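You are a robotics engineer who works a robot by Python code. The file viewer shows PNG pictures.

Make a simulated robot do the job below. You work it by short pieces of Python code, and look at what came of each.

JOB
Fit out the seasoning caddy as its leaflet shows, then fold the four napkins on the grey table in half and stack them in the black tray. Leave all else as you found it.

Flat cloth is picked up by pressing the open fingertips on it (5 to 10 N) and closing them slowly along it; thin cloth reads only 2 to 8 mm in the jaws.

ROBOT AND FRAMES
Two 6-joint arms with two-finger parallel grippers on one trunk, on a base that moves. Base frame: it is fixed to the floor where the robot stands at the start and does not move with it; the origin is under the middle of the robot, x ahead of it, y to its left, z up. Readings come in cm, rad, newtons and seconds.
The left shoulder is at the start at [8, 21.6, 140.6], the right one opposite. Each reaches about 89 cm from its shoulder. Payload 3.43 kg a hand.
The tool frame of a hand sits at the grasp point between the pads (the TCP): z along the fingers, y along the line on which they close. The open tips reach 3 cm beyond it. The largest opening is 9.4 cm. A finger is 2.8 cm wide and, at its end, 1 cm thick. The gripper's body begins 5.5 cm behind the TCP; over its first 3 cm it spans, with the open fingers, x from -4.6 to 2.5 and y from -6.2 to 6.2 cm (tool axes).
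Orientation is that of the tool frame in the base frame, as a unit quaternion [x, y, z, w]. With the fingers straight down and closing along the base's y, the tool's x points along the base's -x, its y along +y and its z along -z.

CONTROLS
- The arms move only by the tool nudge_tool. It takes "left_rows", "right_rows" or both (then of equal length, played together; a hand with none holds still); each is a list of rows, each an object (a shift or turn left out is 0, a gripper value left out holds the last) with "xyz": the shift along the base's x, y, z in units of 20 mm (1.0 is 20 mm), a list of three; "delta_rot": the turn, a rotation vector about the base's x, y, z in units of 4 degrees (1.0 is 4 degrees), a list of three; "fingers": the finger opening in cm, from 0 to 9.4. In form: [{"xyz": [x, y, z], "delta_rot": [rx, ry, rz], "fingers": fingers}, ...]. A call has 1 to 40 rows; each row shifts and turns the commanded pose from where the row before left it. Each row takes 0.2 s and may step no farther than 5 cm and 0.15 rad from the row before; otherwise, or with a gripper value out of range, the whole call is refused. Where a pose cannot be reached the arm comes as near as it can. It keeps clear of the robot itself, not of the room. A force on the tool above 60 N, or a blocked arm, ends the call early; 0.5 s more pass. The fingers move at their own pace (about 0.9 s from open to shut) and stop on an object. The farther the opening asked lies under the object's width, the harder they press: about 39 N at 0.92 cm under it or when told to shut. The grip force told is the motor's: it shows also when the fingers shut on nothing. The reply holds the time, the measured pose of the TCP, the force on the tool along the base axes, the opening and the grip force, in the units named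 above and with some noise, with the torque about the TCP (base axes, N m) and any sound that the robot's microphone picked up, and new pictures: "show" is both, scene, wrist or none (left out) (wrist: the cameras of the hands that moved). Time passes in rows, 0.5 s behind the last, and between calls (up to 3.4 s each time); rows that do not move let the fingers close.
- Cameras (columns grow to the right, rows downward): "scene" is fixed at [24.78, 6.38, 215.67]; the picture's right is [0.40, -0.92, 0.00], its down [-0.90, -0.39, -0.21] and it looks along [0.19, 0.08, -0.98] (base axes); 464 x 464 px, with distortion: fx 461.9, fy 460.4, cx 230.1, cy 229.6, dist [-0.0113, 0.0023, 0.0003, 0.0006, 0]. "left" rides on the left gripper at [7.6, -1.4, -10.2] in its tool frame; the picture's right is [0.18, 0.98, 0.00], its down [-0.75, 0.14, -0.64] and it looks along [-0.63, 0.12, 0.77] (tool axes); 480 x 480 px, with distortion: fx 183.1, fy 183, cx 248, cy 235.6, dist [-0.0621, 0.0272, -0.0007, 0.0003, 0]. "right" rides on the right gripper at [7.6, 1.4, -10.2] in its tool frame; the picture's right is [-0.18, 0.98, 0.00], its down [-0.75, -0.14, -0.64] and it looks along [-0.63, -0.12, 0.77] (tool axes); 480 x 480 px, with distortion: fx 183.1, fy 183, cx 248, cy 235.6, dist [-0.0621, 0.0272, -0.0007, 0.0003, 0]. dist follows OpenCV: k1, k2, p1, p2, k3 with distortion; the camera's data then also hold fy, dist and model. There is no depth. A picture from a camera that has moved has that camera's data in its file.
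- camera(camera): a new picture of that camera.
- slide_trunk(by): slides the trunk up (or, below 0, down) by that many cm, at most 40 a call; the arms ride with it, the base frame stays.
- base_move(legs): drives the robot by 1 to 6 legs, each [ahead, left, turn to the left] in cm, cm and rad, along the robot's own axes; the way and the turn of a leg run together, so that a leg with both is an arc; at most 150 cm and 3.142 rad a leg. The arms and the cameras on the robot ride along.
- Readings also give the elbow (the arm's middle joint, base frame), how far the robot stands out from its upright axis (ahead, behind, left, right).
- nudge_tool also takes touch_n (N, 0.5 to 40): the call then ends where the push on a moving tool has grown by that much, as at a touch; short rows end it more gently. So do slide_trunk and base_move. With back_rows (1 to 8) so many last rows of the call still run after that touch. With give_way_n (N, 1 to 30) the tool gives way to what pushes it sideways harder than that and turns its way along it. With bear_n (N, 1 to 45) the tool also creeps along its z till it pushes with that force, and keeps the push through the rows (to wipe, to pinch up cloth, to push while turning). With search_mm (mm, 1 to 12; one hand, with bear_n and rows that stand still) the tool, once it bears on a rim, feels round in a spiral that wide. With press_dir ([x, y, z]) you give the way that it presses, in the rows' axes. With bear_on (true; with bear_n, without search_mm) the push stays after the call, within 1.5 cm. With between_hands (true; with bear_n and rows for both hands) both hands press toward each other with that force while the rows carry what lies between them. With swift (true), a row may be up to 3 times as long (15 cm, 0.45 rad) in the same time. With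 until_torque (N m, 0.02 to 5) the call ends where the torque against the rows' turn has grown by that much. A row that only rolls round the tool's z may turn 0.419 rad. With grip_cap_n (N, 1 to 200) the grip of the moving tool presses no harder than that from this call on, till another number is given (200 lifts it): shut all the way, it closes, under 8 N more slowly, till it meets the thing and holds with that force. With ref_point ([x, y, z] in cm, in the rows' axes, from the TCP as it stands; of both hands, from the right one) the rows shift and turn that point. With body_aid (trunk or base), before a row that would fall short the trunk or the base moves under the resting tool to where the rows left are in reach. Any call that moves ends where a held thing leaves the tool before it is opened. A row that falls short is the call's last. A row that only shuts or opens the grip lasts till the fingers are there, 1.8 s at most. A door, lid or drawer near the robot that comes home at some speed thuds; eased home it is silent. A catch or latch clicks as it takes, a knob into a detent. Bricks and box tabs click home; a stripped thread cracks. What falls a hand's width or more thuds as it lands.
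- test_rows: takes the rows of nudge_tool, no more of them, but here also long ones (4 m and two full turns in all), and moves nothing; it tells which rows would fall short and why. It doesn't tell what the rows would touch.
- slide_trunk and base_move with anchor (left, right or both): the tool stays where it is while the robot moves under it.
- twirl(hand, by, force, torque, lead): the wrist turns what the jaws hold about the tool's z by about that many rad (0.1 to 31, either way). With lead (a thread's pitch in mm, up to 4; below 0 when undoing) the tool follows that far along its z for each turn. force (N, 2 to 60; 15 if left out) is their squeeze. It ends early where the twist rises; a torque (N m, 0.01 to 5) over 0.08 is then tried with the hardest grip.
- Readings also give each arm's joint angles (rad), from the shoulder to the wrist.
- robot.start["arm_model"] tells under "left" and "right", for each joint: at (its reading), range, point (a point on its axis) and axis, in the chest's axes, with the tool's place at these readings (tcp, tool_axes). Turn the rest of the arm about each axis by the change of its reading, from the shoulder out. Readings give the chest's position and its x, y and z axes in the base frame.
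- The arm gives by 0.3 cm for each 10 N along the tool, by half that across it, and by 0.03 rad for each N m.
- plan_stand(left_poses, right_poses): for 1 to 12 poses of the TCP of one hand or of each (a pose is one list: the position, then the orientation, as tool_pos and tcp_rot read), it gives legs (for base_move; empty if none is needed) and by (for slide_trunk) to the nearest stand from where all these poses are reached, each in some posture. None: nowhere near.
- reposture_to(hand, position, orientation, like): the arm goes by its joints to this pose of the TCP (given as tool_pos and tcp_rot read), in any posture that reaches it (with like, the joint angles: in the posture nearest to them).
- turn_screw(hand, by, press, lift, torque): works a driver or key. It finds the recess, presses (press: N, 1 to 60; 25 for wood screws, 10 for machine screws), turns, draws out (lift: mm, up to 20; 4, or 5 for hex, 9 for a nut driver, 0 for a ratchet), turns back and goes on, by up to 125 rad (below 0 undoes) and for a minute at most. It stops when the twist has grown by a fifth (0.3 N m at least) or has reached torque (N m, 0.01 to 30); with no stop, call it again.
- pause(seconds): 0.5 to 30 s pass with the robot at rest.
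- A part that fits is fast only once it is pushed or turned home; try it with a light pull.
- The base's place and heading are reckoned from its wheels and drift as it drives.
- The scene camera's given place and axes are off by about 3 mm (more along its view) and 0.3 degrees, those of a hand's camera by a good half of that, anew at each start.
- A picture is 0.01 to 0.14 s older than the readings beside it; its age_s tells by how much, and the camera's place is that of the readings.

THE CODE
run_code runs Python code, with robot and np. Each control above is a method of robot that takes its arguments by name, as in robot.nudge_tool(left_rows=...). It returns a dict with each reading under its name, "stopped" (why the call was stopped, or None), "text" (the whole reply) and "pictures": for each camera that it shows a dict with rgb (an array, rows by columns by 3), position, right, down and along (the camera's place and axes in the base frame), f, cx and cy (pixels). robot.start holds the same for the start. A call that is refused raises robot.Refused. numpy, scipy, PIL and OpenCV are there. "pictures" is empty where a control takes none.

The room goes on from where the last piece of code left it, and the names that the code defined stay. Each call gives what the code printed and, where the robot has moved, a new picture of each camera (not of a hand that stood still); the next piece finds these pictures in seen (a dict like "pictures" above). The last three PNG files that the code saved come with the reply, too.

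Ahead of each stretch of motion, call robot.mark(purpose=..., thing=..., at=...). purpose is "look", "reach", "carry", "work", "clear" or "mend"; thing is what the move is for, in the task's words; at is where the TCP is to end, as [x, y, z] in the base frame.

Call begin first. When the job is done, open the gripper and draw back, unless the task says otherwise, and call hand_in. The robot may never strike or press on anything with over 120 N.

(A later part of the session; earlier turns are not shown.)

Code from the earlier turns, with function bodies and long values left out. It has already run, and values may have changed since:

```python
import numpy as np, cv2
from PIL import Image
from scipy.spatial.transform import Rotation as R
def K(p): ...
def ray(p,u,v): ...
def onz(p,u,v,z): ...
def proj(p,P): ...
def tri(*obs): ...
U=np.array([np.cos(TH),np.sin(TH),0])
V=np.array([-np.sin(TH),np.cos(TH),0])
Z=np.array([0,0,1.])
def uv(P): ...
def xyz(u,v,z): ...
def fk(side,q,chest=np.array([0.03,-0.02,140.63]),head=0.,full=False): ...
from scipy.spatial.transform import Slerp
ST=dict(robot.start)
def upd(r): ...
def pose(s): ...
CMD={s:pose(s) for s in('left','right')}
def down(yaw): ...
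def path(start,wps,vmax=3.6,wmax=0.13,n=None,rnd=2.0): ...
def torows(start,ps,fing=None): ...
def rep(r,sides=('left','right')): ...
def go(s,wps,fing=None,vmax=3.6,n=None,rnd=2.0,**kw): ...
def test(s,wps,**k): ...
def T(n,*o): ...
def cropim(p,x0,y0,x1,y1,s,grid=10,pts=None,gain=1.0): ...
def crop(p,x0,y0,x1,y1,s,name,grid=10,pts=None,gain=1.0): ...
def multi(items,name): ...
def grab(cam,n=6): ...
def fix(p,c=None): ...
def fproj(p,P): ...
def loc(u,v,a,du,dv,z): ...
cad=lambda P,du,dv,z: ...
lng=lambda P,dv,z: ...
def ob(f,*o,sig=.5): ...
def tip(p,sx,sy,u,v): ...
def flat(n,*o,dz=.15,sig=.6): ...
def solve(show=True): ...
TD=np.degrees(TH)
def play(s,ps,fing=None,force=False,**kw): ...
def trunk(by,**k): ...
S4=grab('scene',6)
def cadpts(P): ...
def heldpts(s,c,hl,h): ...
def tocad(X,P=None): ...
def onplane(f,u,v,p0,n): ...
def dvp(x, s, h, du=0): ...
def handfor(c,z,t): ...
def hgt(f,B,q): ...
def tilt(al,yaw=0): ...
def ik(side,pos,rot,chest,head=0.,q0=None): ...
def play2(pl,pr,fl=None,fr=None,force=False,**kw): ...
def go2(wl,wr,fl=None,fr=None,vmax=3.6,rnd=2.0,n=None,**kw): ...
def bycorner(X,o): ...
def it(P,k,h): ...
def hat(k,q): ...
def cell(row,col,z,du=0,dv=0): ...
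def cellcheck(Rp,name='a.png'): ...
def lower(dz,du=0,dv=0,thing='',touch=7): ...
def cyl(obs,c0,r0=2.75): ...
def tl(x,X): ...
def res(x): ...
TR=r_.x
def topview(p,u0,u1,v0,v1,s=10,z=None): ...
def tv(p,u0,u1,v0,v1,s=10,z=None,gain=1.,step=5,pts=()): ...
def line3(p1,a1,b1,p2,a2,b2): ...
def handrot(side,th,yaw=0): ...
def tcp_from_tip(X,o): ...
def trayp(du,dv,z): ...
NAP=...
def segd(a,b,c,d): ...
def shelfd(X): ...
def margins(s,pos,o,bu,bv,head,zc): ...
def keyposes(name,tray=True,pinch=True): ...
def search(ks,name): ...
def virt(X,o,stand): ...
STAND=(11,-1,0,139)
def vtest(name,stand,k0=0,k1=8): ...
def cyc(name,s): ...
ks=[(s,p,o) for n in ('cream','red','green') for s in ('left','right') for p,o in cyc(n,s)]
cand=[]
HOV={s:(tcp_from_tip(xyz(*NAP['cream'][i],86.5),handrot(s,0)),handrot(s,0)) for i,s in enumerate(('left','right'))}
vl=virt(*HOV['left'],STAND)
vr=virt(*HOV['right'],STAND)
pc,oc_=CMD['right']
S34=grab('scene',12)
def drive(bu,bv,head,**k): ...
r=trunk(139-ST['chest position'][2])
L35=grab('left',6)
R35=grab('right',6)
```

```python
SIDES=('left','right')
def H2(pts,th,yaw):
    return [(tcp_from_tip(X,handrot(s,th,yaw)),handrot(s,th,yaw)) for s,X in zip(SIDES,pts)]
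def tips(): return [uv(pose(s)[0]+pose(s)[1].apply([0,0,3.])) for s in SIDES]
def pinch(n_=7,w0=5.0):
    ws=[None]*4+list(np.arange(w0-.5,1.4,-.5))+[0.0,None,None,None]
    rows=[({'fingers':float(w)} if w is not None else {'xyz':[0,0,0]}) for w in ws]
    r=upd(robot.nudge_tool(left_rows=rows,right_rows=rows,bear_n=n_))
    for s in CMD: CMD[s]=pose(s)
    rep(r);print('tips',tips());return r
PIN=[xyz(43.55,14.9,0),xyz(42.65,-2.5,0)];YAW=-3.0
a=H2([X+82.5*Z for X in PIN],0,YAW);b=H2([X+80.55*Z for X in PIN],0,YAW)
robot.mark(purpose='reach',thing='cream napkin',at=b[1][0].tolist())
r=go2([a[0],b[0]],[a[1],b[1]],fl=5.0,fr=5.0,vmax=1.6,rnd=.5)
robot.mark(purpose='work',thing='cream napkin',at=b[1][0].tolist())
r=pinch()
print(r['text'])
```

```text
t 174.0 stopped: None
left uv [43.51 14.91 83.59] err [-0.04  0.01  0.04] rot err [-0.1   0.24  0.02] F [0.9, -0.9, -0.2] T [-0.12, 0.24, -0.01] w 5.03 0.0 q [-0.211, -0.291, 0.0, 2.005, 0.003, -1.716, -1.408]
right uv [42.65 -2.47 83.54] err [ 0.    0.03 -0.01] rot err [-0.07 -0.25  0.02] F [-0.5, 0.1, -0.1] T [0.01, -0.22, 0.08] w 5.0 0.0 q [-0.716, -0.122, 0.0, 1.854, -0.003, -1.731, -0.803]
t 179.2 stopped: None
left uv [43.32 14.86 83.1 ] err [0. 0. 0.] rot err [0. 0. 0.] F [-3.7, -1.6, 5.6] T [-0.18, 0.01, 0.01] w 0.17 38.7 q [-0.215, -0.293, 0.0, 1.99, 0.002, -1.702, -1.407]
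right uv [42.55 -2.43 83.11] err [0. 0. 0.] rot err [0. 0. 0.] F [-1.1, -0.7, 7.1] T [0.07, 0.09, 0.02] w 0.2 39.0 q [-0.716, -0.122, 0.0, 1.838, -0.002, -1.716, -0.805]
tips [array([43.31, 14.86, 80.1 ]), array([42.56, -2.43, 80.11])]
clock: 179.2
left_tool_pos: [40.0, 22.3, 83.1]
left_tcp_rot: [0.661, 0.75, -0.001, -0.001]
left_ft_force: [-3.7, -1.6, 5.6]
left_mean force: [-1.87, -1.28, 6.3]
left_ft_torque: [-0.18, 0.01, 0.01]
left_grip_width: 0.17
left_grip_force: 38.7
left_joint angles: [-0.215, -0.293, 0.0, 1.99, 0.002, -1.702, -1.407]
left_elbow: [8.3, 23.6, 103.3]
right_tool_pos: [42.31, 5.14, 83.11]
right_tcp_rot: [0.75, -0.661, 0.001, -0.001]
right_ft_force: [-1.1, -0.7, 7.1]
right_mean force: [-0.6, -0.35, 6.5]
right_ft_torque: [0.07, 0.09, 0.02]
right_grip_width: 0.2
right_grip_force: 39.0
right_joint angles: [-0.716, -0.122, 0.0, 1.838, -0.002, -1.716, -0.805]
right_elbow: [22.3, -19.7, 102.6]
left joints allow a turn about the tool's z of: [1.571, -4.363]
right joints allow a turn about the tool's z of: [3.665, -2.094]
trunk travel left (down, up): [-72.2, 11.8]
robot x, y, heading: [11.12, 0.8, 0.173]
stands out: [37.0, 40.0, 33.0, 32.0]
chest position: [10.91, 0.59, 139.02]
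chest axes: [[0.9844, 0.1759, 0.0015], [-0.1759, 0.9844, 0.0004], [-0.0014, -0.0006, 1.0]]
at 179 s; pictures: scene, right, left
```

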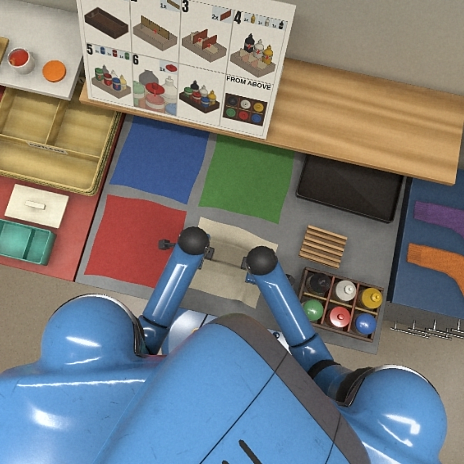

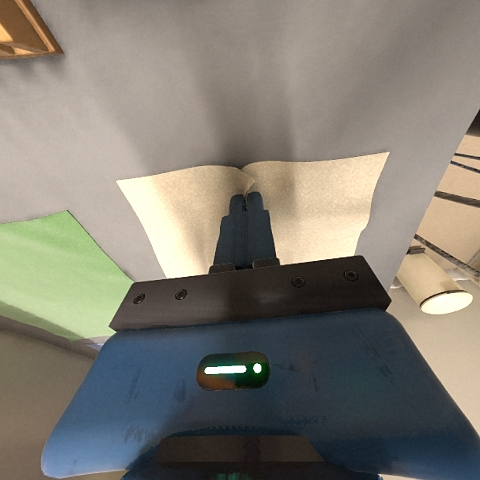

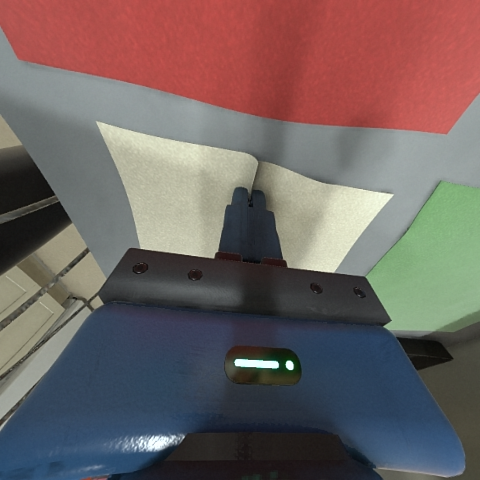

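```python
L36=grab('left',6);R36=grab('right',6)
Image.fromarray(np.hstack([tv(L36,28,58,2,26,24),tv(R36,28,58,-12,12,24)])).save('a.png')
multi([(L36,200,140,300,230,7,1),(R36,200,140,300,230,7,1)],'b.png')
```

```text
at 179 s; pictures: a.png, b.png
```

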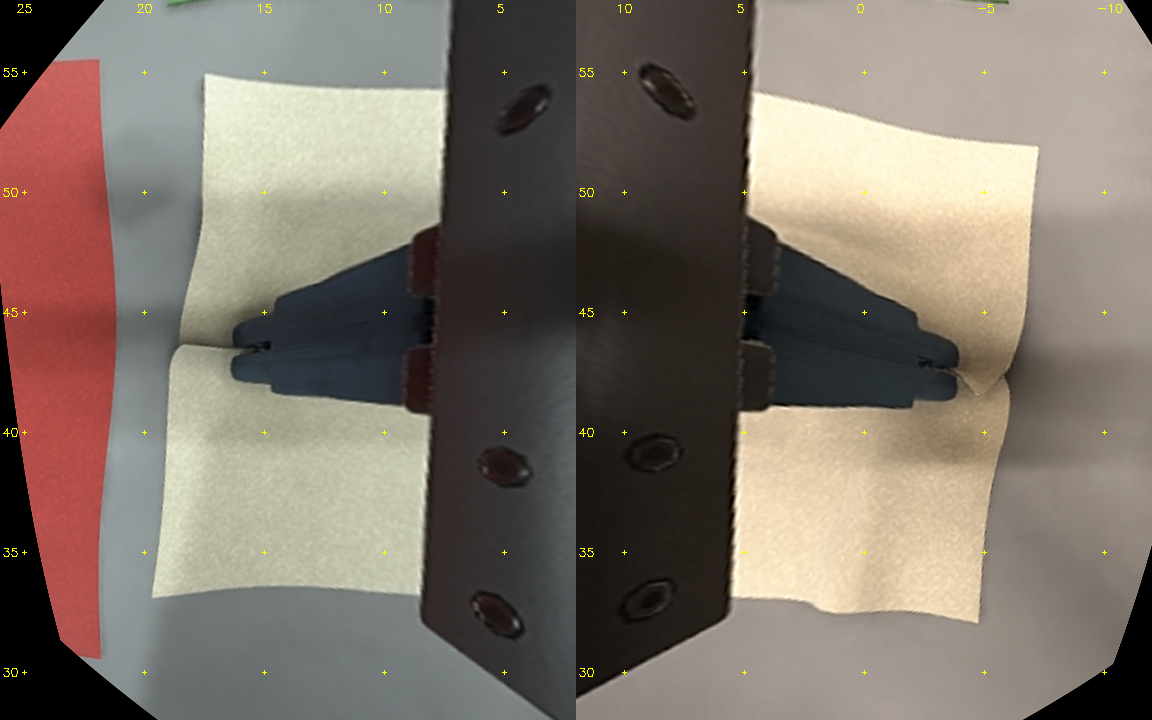

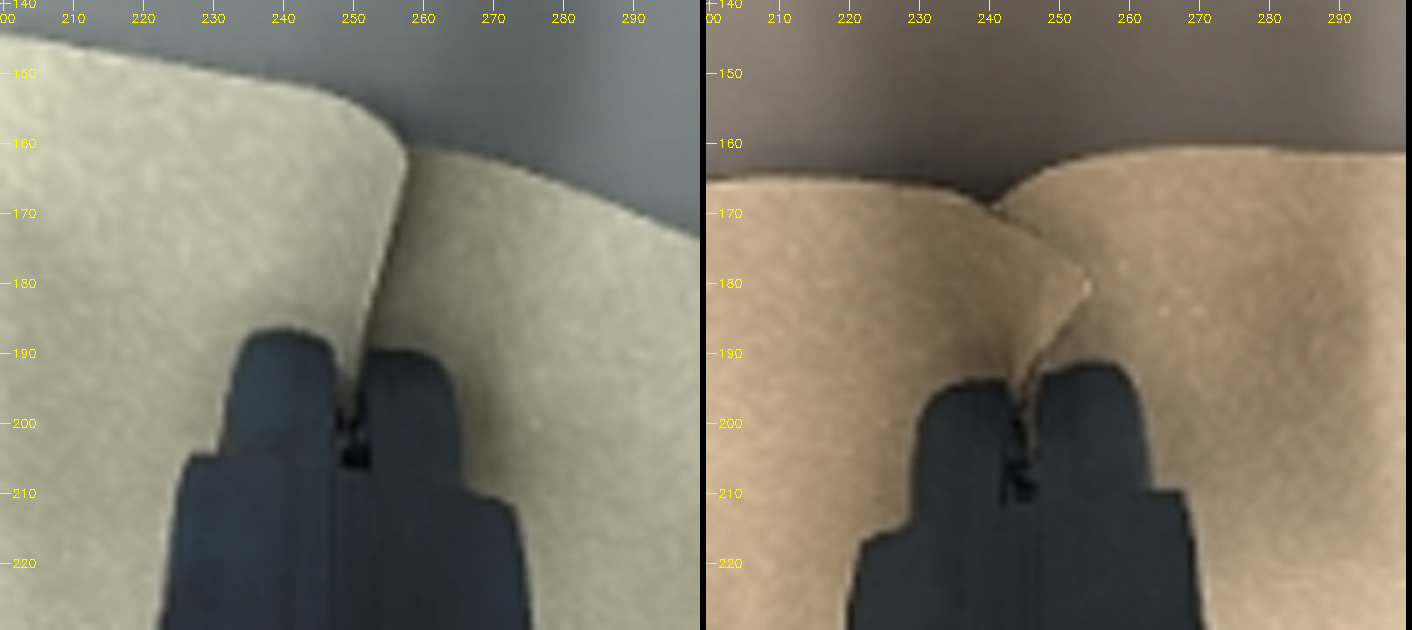

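```python
def crot(th,yaw): return R.from_euler('z',TD+yaw,degrees=True)*R.from_euler('y',-th,degrees=True)
def setpair():
    global PAIR
    t=[CMD[s][0]+CMD[s][1].apply([0,0,3.]) for s in SIDES];C=(t[0]+t[1])/2;d=t[0]-t[1]
    zt=CMD['left'][1].apply([0,0,1.]);yaw=np.degrees(np.arctan2(-d[0],d[1]))-TD
    th=np.degrees(np.arctan2(zt@crot(0,yaw).apply([1,0,0]),-zt[2]))
    Rc=crot(th,yaw)
    PAIR=dict(C=C,R=Rc,rel={s:(Rc.inv().apply(CMD[s][0]-C),Rc.inv()*CMD[s][1]) for s in SIDES});print('pair',uv(C),round(th,1),round(yaw,1),round(np.linalg.norm(d),2))
def pairposes(ps): return [[(C+Rc.apply(PAIR['rel'][s][0]),Rc*PAIR['rel'][s][1]) for C,Rc in ps] for s in SIDES]
def carry(wps,vmax=2.6,rnd=1.5,ps=None,fing=None,**kw):
    ps=ps or path((PAIR['C'],PAIR['R']),[(C,crot(th,yaw)) for C,th,yaw in wps],vmax=vmax,wmax=.1,rnd=rnd)
    pl,pr=pairposes(ps);r=play2(pl,pr,fing,fing,**kw);PAIR['C'],PAIR['R']=ps[-1];print('tips',tips());return r
setpair();C0=PAIR['C']
robot.mark(purpose='work',thing='cream napkin',at=xyz(53,-6,97).tolist())
r=carry([(C0+8*Z+.5*U,3,-3),(xyz(47,6,94),12,-3),(xyz(55,2,94.5),25,-3)],vmax=2.0)
L37=grab('left',4);R37=grab('right',4)
multi([(L37,140,60,360,280,3,1),(R37,140,60,360,280,3,1)],'a.png')
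```

```text
pair [42.93  6.22 80.11] -0.2 -2.5 17.32
t 183.4 stopped: None
left uv [54.29 10.79 96.98] err [ 0.1   0.08 -0.23] rot err [ 0.04 -0.31  0.03] F [1.1, -2.3, -0.5] T [-0.07, 0.03, 0.06] w 0.17 39.6 q [-0.328, -0.136, 0.0, 2.239, -0.12, -1.676, -1.34]
right uv [53.33 -6.6  96.99] err [ 0.07 -0.02 -0.23] rot err [-0.02  0.35  0.12] F [0.7, 0.4, 1.9] T [0.16, 0.01, -0.49] w 0.2 37.8 q [-0.578, -0.063, 0.0, 2.168, -0.255, -1.738, -1.023]
tips [array([55.57, 10.72, 94.27]), array([54.6 , -6.66, 94.27])]
at 183 s; pictures: scene, right, left, a.png
```

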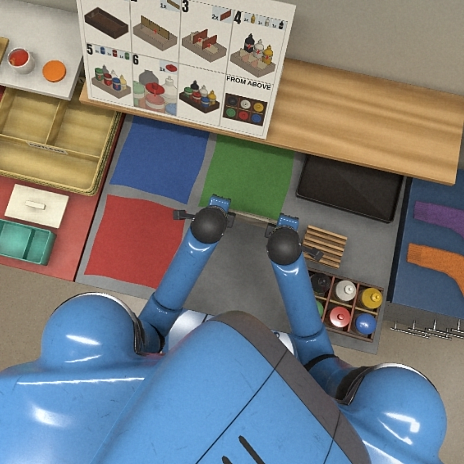

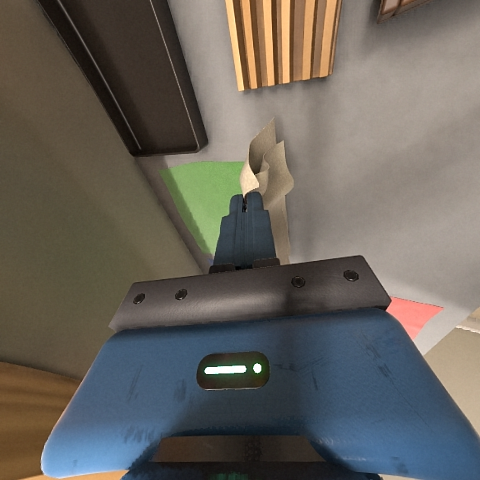

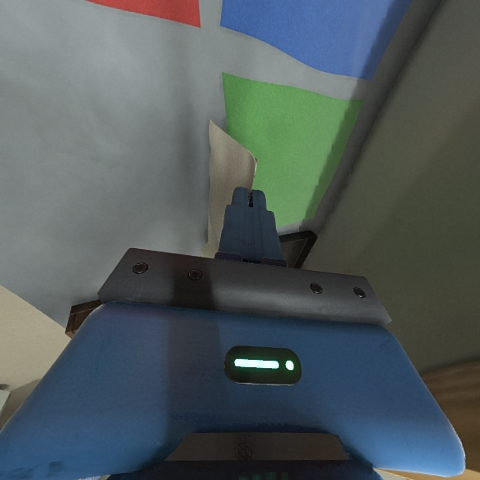

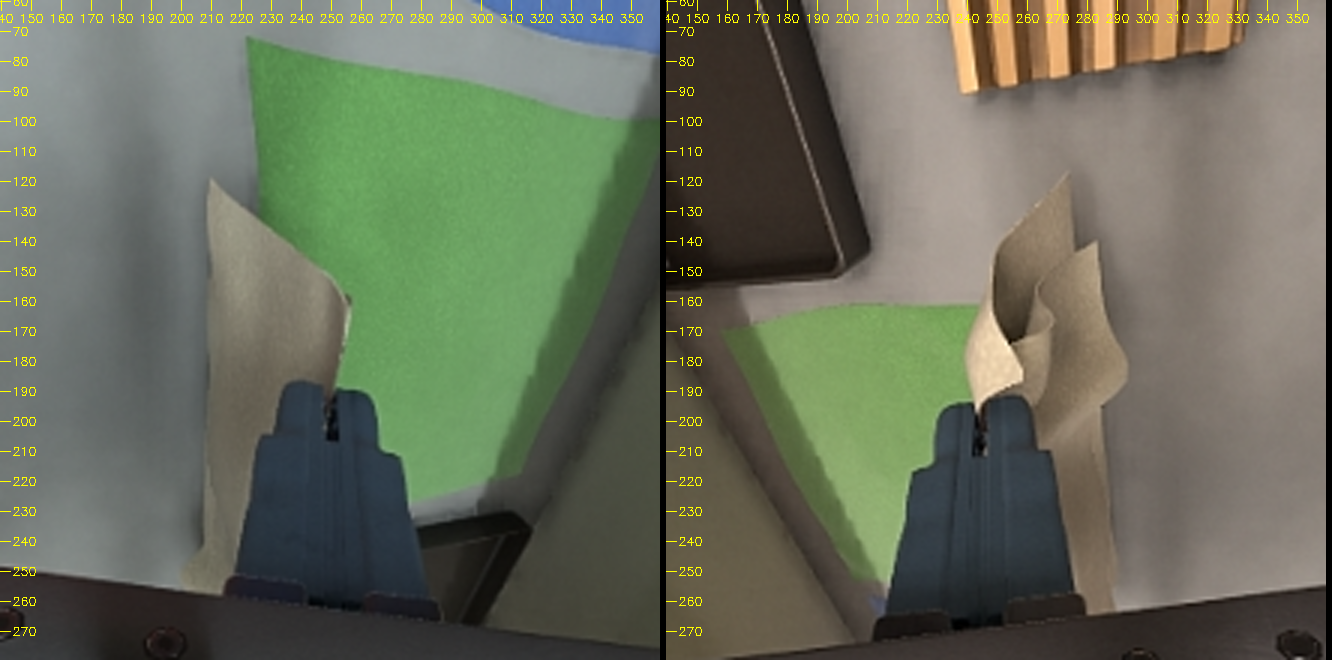

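```python
def clear(ps,stand=None):
    if stand is None:
        x,y,h=ST['robot x, y, heading'];b=uv([x,y,0]);stand=(b[0],b[1],np.degrees(h)-TD,ST['chest position'][2])
    sh=99;M=np.full(5,99.)
    for s,pp in zip(SIDES,ps):
        for p,o in pp:
            c=[shelfd(p+o.apply([0,0,-k]))-4.2 for k in (14,17,20.5)]+[shelfd(p+o.apply([x_,y_,z_])) for x_ in(-4.6,4) for y_ in(-7.5,7.5) for z_ in(-6,-13)]+[shelfd(p+o.apply([8,0,-11]))-3]
            sh=min(sh,min(c));M=np.minimum(M,margins(s,p,o,*stand))
    print('shelf',round(sh,1),'reach,fold,pitch,bottles,table',M.round(1));return sh,M
TA=TR[2]
wps=[(xyz(63,-17,94.6),40,TA),(trayp(-5,0,94.4),50,TA),(trayp(6.2,0,92.8),56,TA)]
ps=path((PAIR['C'],PAIR['R']),[(C,crot(th,yaw)) for C,th,yaw in wps],vmax=2.4,wmax=.1,rnd=2)
sh,M=clear(pairposes(ps))
assert sh>2 and M[3]>0.5
robot.mark(purpose='carry',thing='cream napkin',at=pairposes(ps)[1][-1][0].tolist())
r=carry(None,ps=ps)
L38=grab('left',4);R38=grab('right',4)
multi([(L38,110,40,340,280,3,1.5),(R38,150,40,380,280,3,1.5)],'a.png')
```

```text
shelf 5.7 reach,fold,pitch,bottles,table [ 2.8  9.5  7.3  2.4 12.3]
t 188.0 stopped: None
left uv [ 79.54 -15.76  94.16] err [ 0.08  0.01 -0.31] rot err [ 0.01 -0.2  -0.08] F [1.6, -3.5, -0.1] T [0.0, -0.11, 0.18] w 0.17 38.8 q [-0.675, 0.634, 0.0, 0.852, -0.768, -0.761, -0.597]
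right uv [ 78.48 -33.13  94.19] err [ 0.11 -0.08 -0.28] rot err [-0.14  0.37 -0.03] F [0.6, 0.3, 3.2] T [-0.21, 0.0, -0.18] w 0.2 39.1 q [0.211, 0.222, 0.0, 1.504, 0.178, -0.763, -1.778]
tips [array([ 82.02, -15.92,  92.49]), array([ 80.96, -33.29,  92.51])]
at 189 s; pictures: scene, right, left, a.png
```

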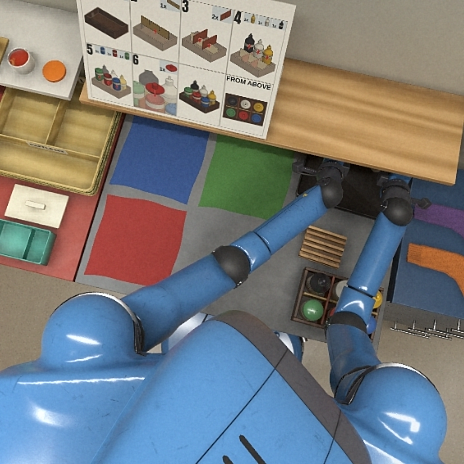

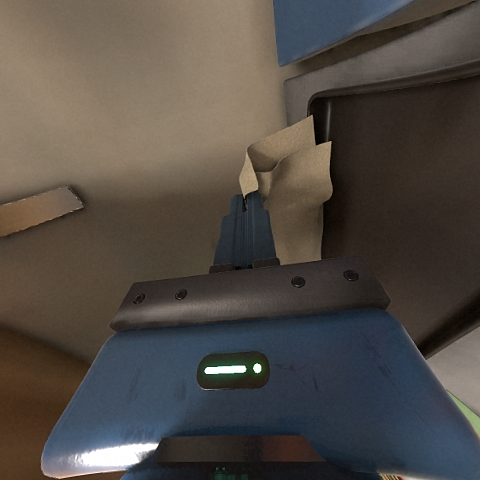

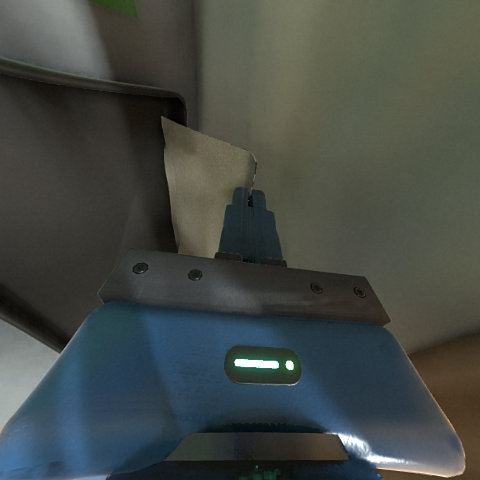

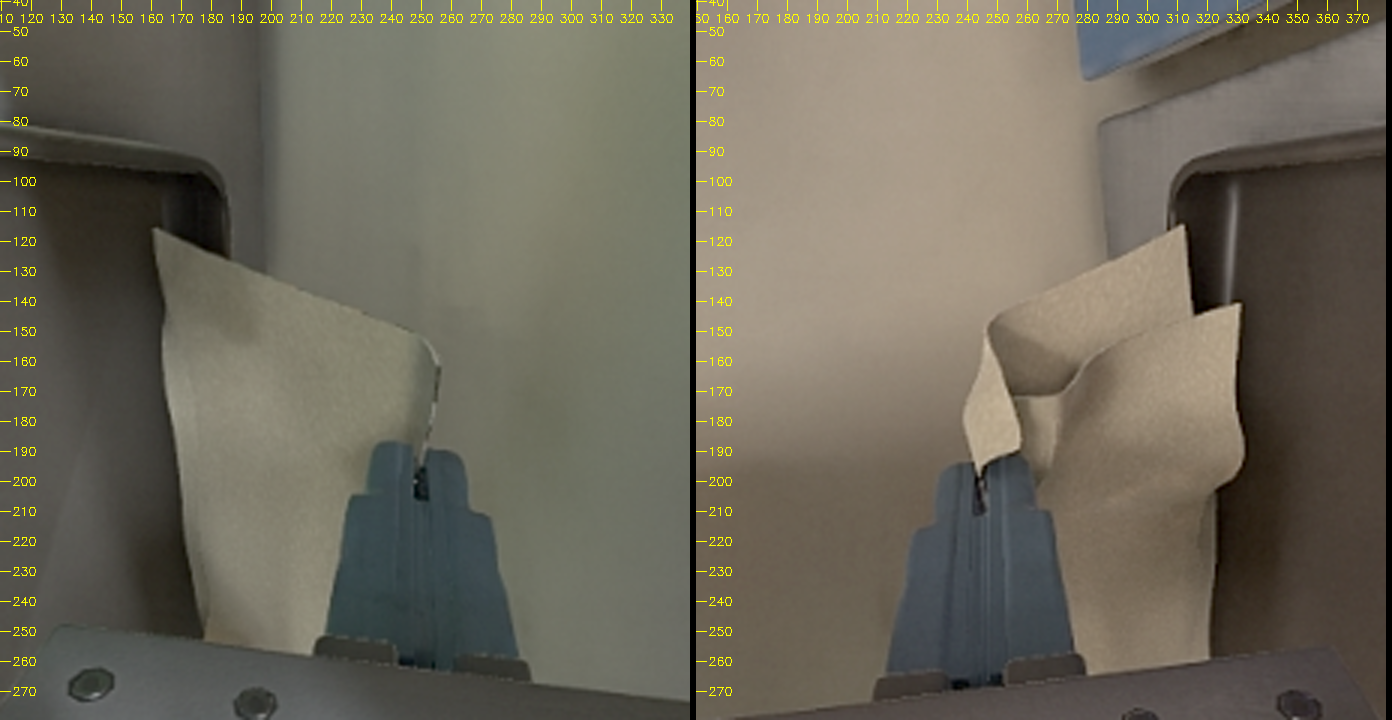

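```python
wps=[(trayp(1.0,0,87.4),42,TA),(trayp(-4.4,0,82.0),27,TA)]
ps=path((PAIR['C'],PAIR['R']),[(C,crot(th,yaw)) for C,th,yaw in wps],vmax=1.3,wmax=.1,rnd=1)
sh,M=clear(pairposes(ps))
robot.mark(purpose='carry',thing='cream napkin',at=pairposes(ps)[1][-1][0].tolist())
r=carry(None,ps=ps)
L39=grab('left',4);R39=grab('right',4)
multi([(L39,150,60,420,280,3,1.5),(R39,80,60,330,280,3,1.5)],'a.png')
```

```text
shelf 6.5 reach,fold,pitch,bottles,table [ 2.4 27.1 23.6  1.2 13.3]
t 192.1 stopped: None
left uv [ 70.15 -15.21  84.43] err [ 0.15 -0.03 -0.24] rot err [ 0.28 -0.19  0.01] F [0.6, -0.3, -0.4] T [-0.16, 0.02, 0.04] w 0.17 39.5 q [-0.696, 0.604, 0.0, 0.812, -0.323, -1.047, -0.834]
right uv [ 68.97 -32.54  84.4 ] err [ 0.06 -0.08 -0.27] rot err [0.13 0.03 0.24] F [1.4, 1.0, 3.2] T [0.12, 0.06, -0.01] w 0.2 38.4 q [0.22, 0.166, 0.0, 1.484, 0.08, -1.178, -1.737]
tips [array([ 71.52, -15.29,  81.76]), array([ 70.34, -32.61,  81.73])]
at 192 s; pictures: scene, right, left, a.png
```

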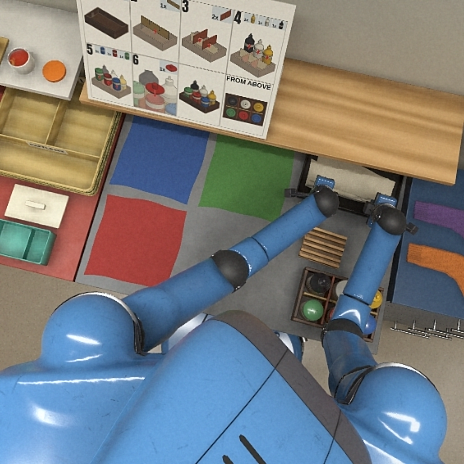

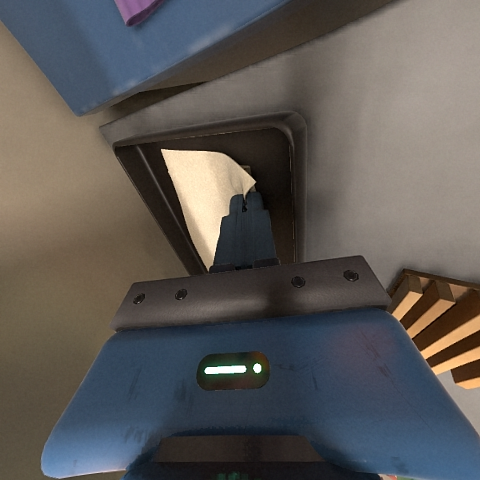

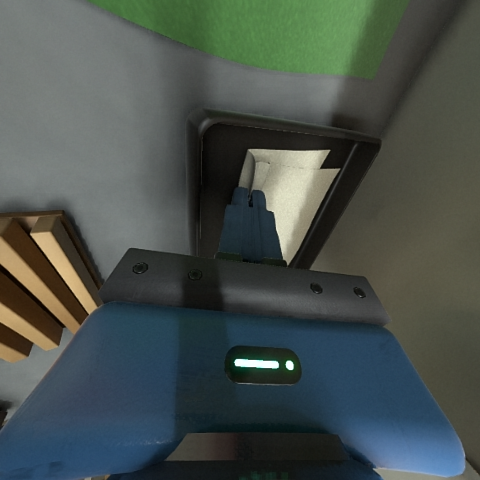

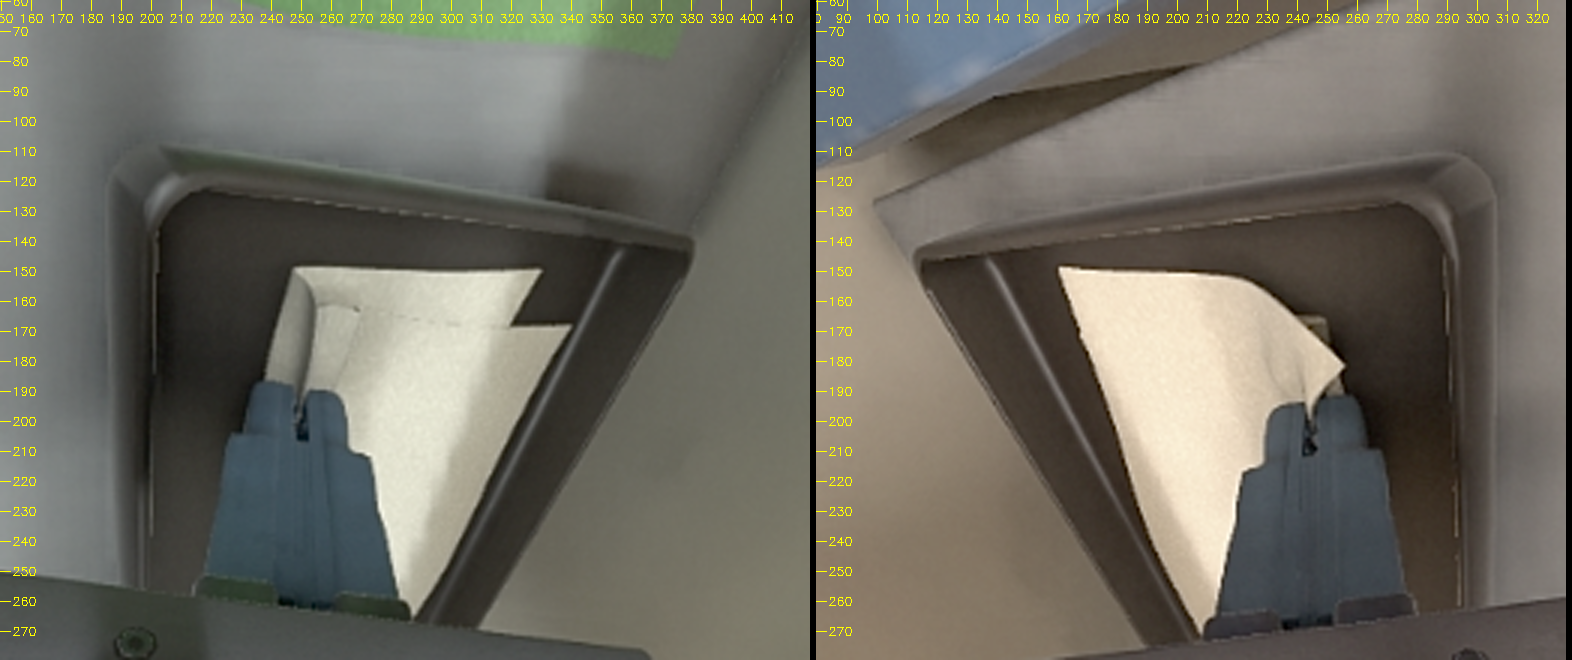

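```python
def traymaps(Lp,Rp,z,name='a.png',gain=1.3):
    Image.fromarray(np.hstack([tv(Lp,63,88,-28,-6,30,z,gain),tv(Rp,63,88,-42,-20,30,z,gain)])).save(name)
traymaps(L39,R39,80.8)
```

```text
at 192 s; pictures: a.png
```

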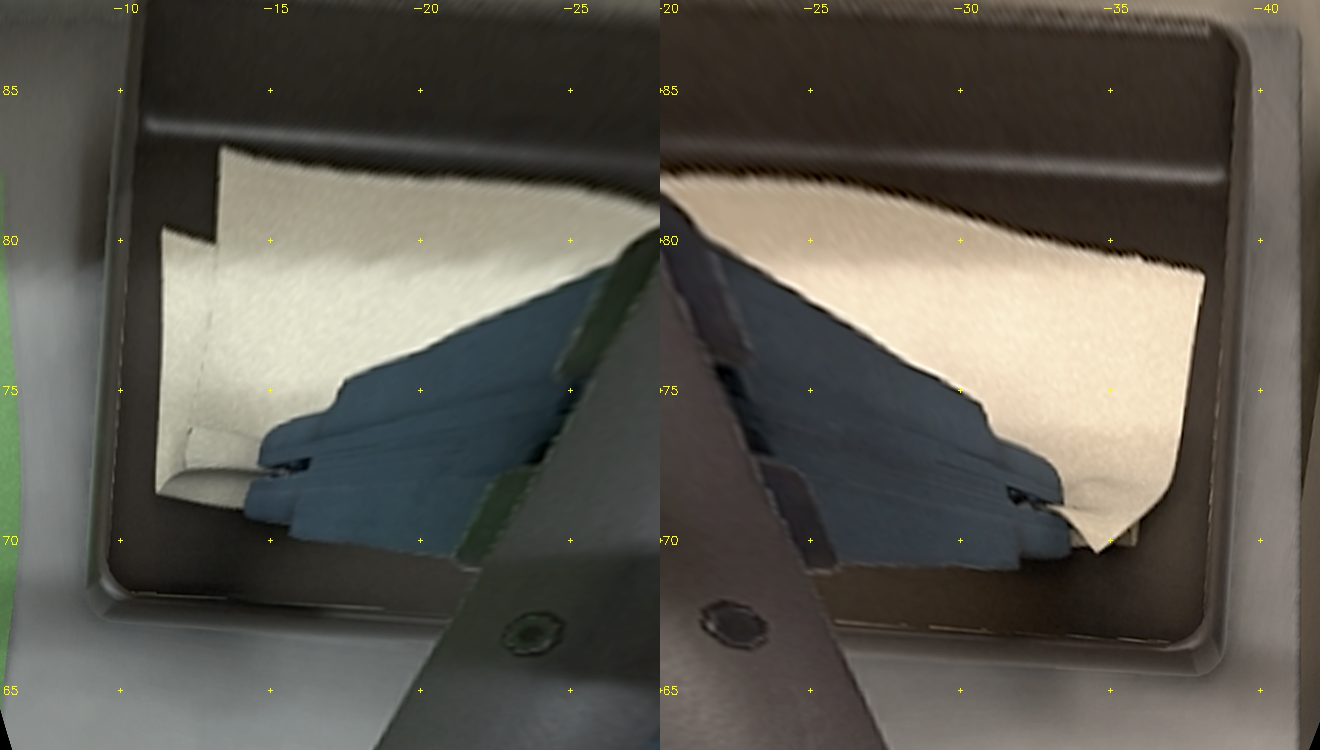

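```python
wps=[(trayp(-5.65,0.3,81.9),15,TA+3.3)]
ps=path((PAIR['C'],PAIR['R']),[(C,crot(th,yaw)) for C,th,yaw in wps],vmax=.5,wmax=.06,rnd=1)
sh,M=clear(pairposes(ps))
robot.mark(purpose='work',thing='cream napkin',at=pairposes(ps)[1][-1][0].tolist())
r=carry(None,ps=ps,touch_n=8)
L40=grab('left',4);R40=grab('right',4)
traymaps(L40,R40,80.8)
```

```text
shelf 7.3 reach,fold,pitch,bottles,table [ 1.3 28.1 16.9  1.2 13.3]
t 193.8 stopped: None
left uv [ 68.95 -14.91  84.53] err [ 0.09 -0.04 -0.26] rot err [ 0.12 -0.33 -0.02] F [1.4, -0.4, 0.0] T [-0.04, 0.03, -0.02] w 0.17 39.0 q [-0.668, 0.695, 0.0, 0.7, -0.178, -1.189, -0.864]
right uv [ 68.87 -32.28  84.55] err [ 0.11 -0.1  -0.25] rot err [ 0.08 -0.01 -0.01] F [0.4, 0.4, 0.2] T [0.14, -0.17, -0.22] w 0.2 38.9 q [0.206, 0.276, 0.0, 1.386, 0.054, -1.401, -1.766]
tips [array([ 69.74, -14.91,  81.64]), array([ 69.67, -32.28,  81.66])]
at 194 s; pictures: scene, right, left, a.png
```

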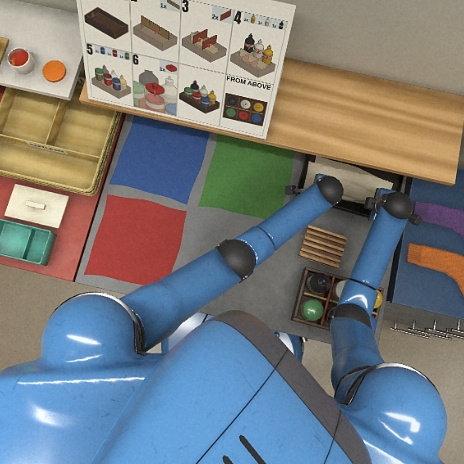

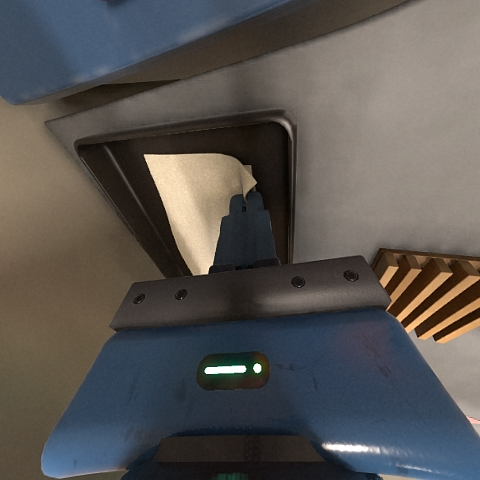

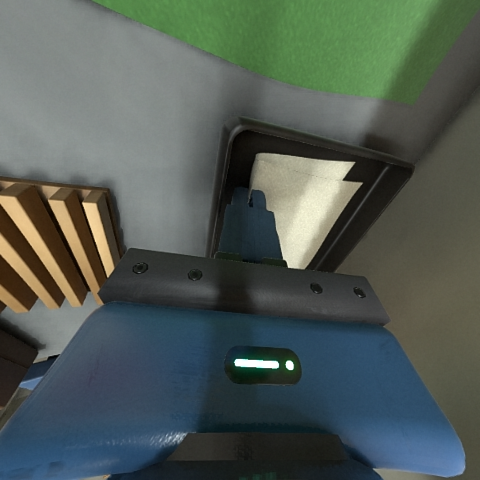

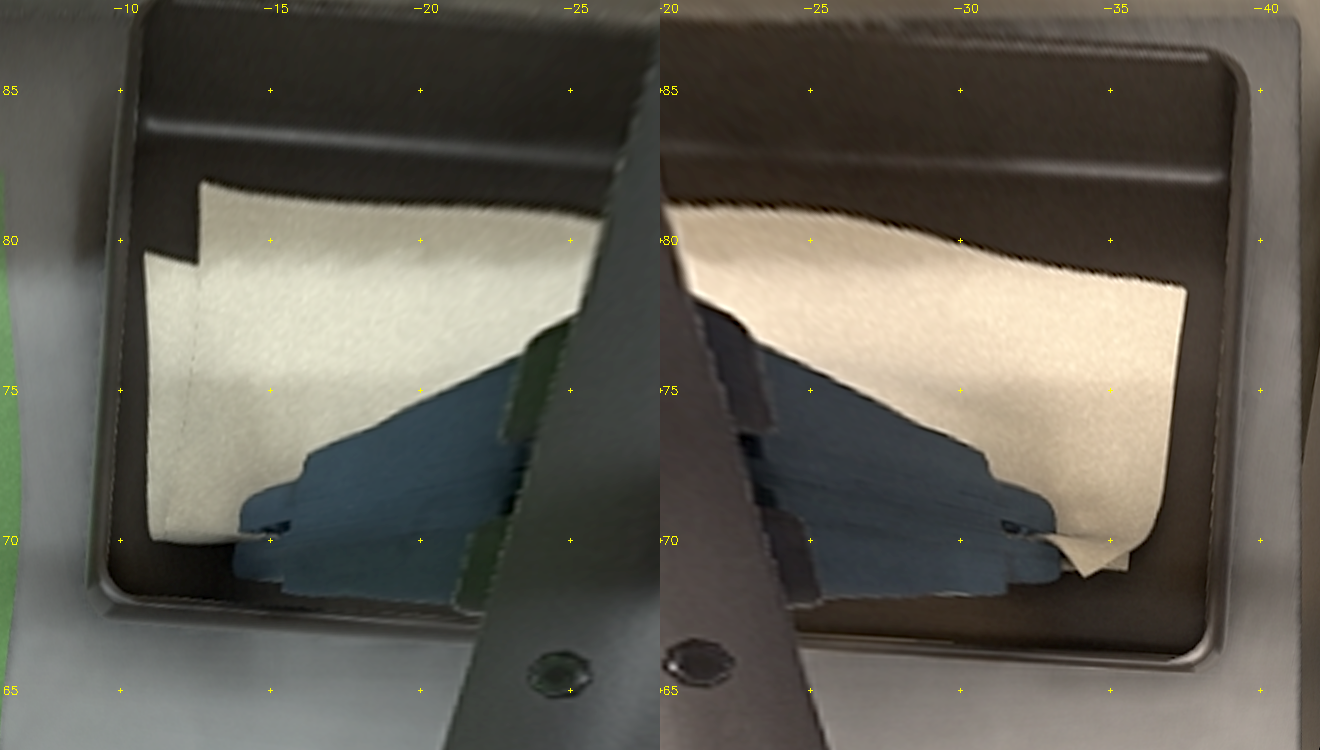

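```python
robot.mark(purpose='clear',thing='cream napkin',at=(CMD['right'][0]+6*Z).tolist())
rows=[{'fingers':1.5}]
r=upd(robot.nudge_tool(left_rows=rows,right_rows=rows))
C=PAIR['C']
wps=[(C+2.5*Z-.6*U,18,TA+3.3),(C+7*Z-3.5*U+2*V,25,0)]
ps=path((PAIR['C'],PAIR['R']),[(C_,crot(th,yaw)) for C_,th,yaw in wps],vmax=1.4,wmax=.08,rnd=.8)
sh,M=clear(pairposes(ps));assert sh>2
r=carry(None,ps=ps,fing=[None,None,None]+[5.0]*(len(ps)-3))
L41=grab('left',6);R41=grab('right',6);S41=grab('scene',10)
traymaps(L41,R41,81)
Image.fromarray(tv(S41,63,86,-42,-6,25,81,1.3)).save('b.png')
```

```text
shelf 6.2 reach,fold,pitch,bottles,table [ 1.6 20.6 15.   2.2 12.8]
t 196.8 stopped: None
left uv [ 64.94 -12.96  91.4 ] err [ 0.11 -0.09 -0.21] rot err [-0.01 -0.03  0.19] F [-0.3, -0.5, -0.6] T [0.14, -0.09, -0.18] w 4.96 0.0 q [-0.728, 0.415, 0.0, 1.356, -0.29, -1.44, -0.857]
right uv [ 64.89 -30.3   91.33] err [ 0.08 -0.11 -0.29] rot err [ 0.19  0.15 -0.08] F [0.7, -1.5, 1.5] T [0.27, -0.14, -0.25] w 5.0 0.1 q [0.197, 0.082, 0.0, 1.817, 0.087, -1.468, -1.749]
tips [array([ 66.21, -12.95,  88.68]), array([ 66.17, -30.29,  88.62])]
at 197 s; pictures: scene, right, left, a.png, b.png
```

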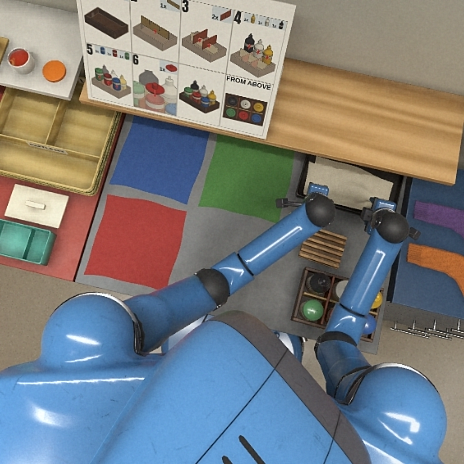

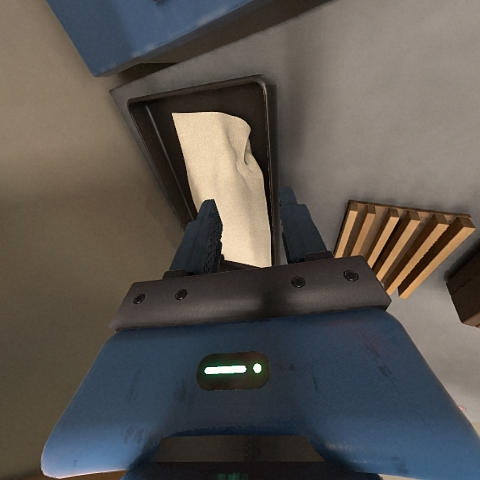

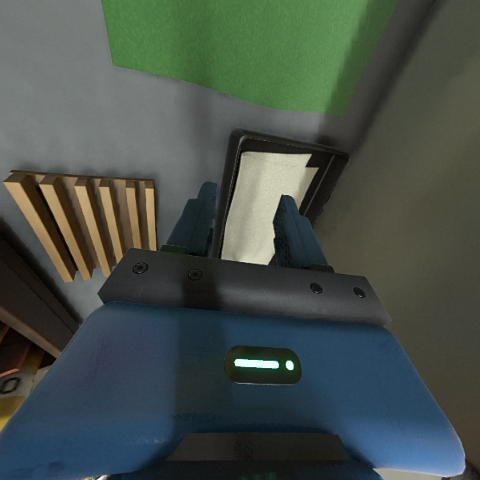

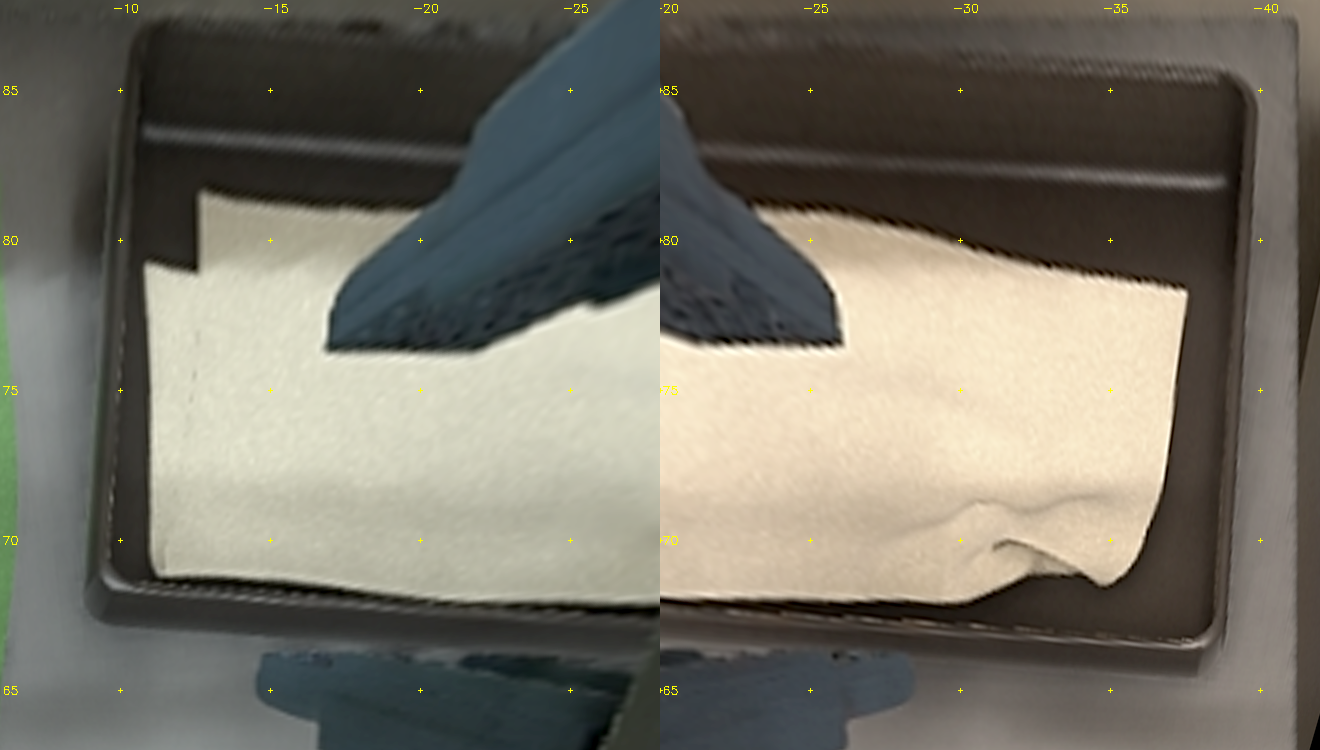

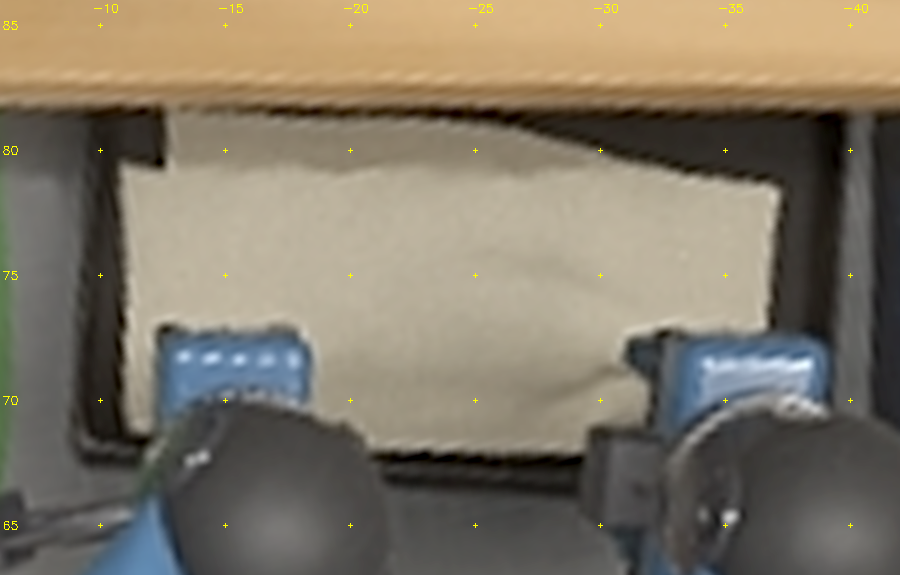

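```python
R42=grab('right',30);L42=grab('left',30)
def enh(p,u0,u1,v0,v1,s,z,k=9):
    g=topview(p,u0,u1,v0,v1,s,z).astype(float).mean(2);m=(g>np.percentile(g,60)*.6).astype(float)
    b=gaussian(g*m,40)/np.maximum(gaussian(m,40),1e-3);e=(128+k*(gaussian(g,2.5)-b))*m
    return np.dstack([e.clip(0,255).astype(np.uint8)]*3)
from scipy.ndimage import gaussian_filter as gaussian
Image.fromarray(np.hstack([enh(L42,63,88,-28,-6,30,81),enh(R42,63,88,-42,-20,30,81)])).save('a.png')
crop(R42,150,90,290,270,7,'b.png',gain=.7)
```

```text
at 197 s; pictures: a.png, b.png
```

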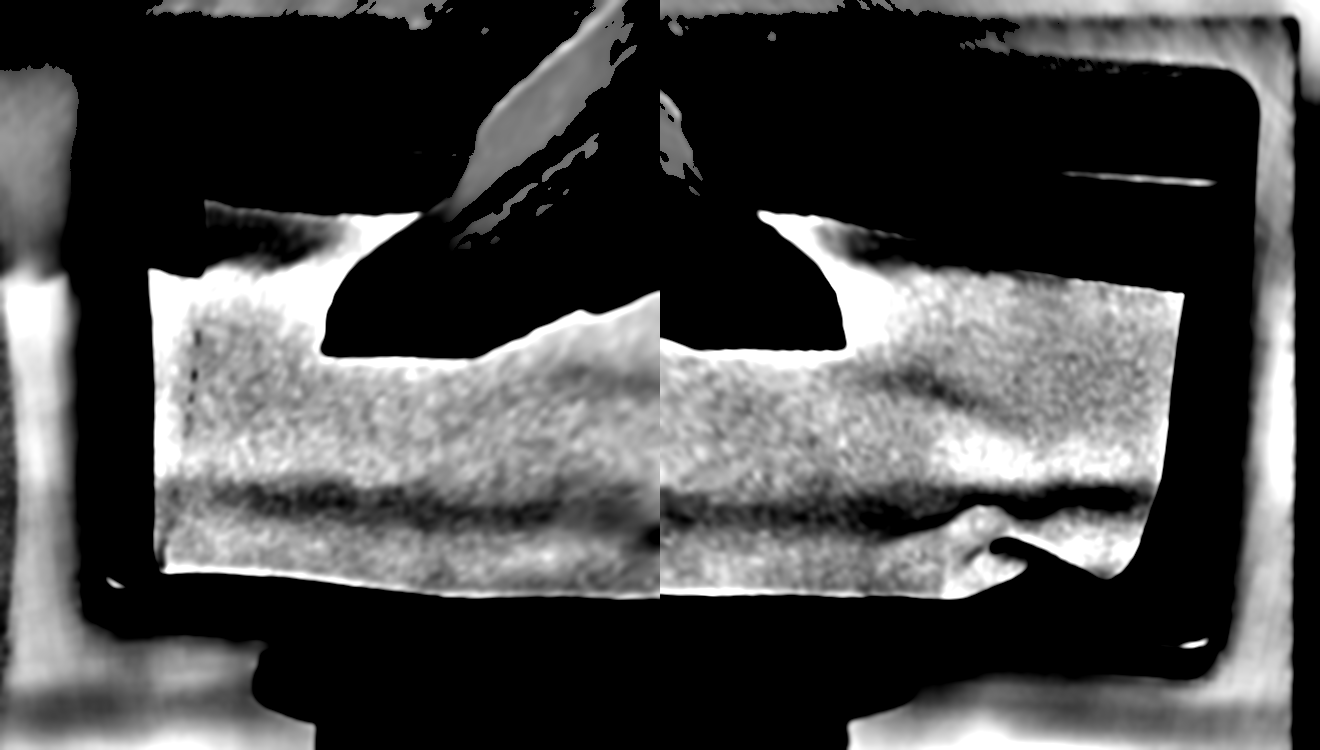

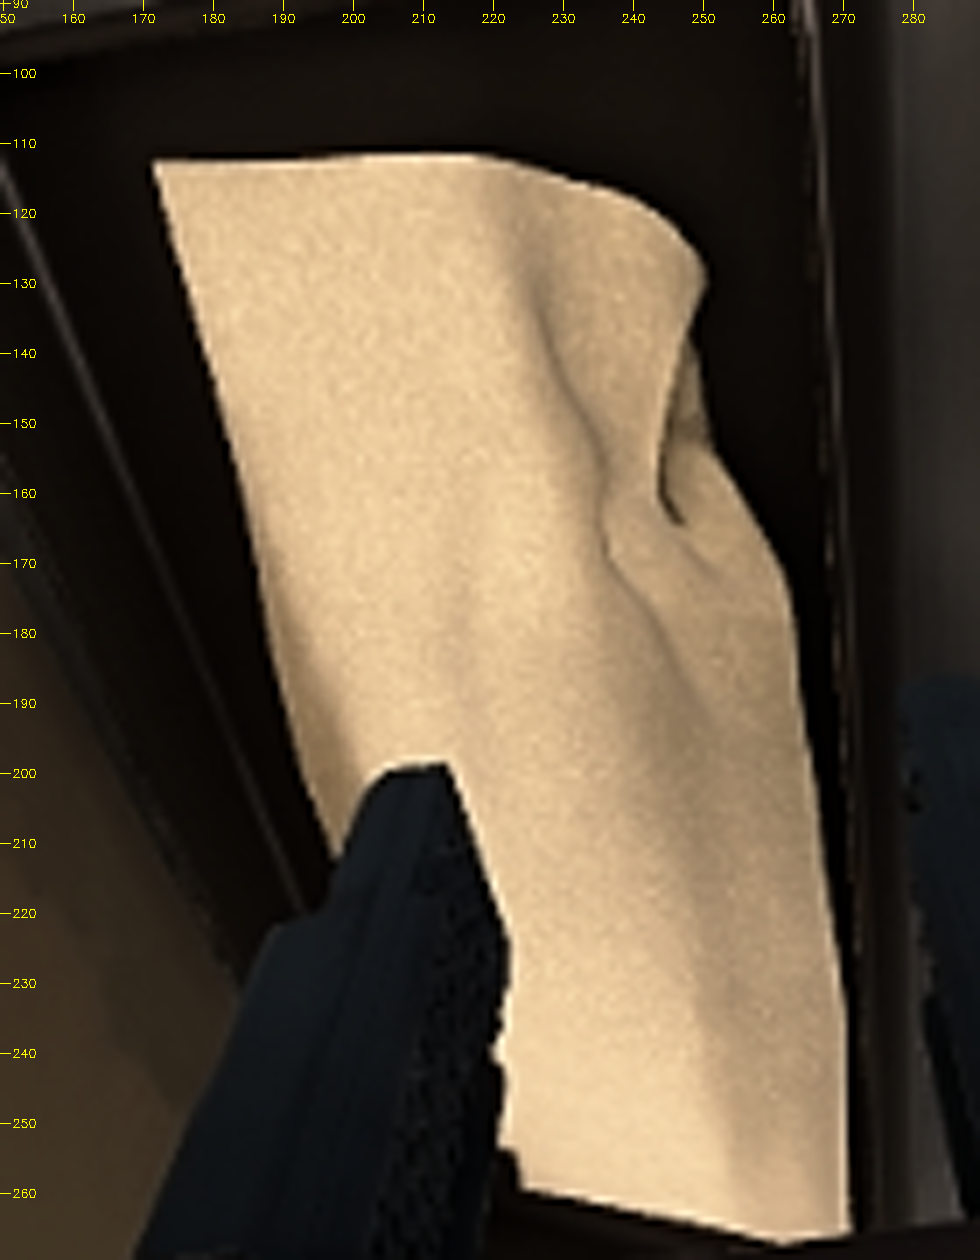

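```python
multi([(L42,215,130,345,265,8,1.0)],'a.png')
crop(S41,295,150,405,215,12,'b.png',gain=1.1)
fl,fr,fs=fix(L42),fix(R42),fix(S41)
print('right far corner',uv(tri((fr,171.3,112.5),(fs,391.3,180.7))[0]))
```

```text
right far corner [ 79.78 -37.34  79.3 ]
at 197 s; pictures: a.png, b.png
```

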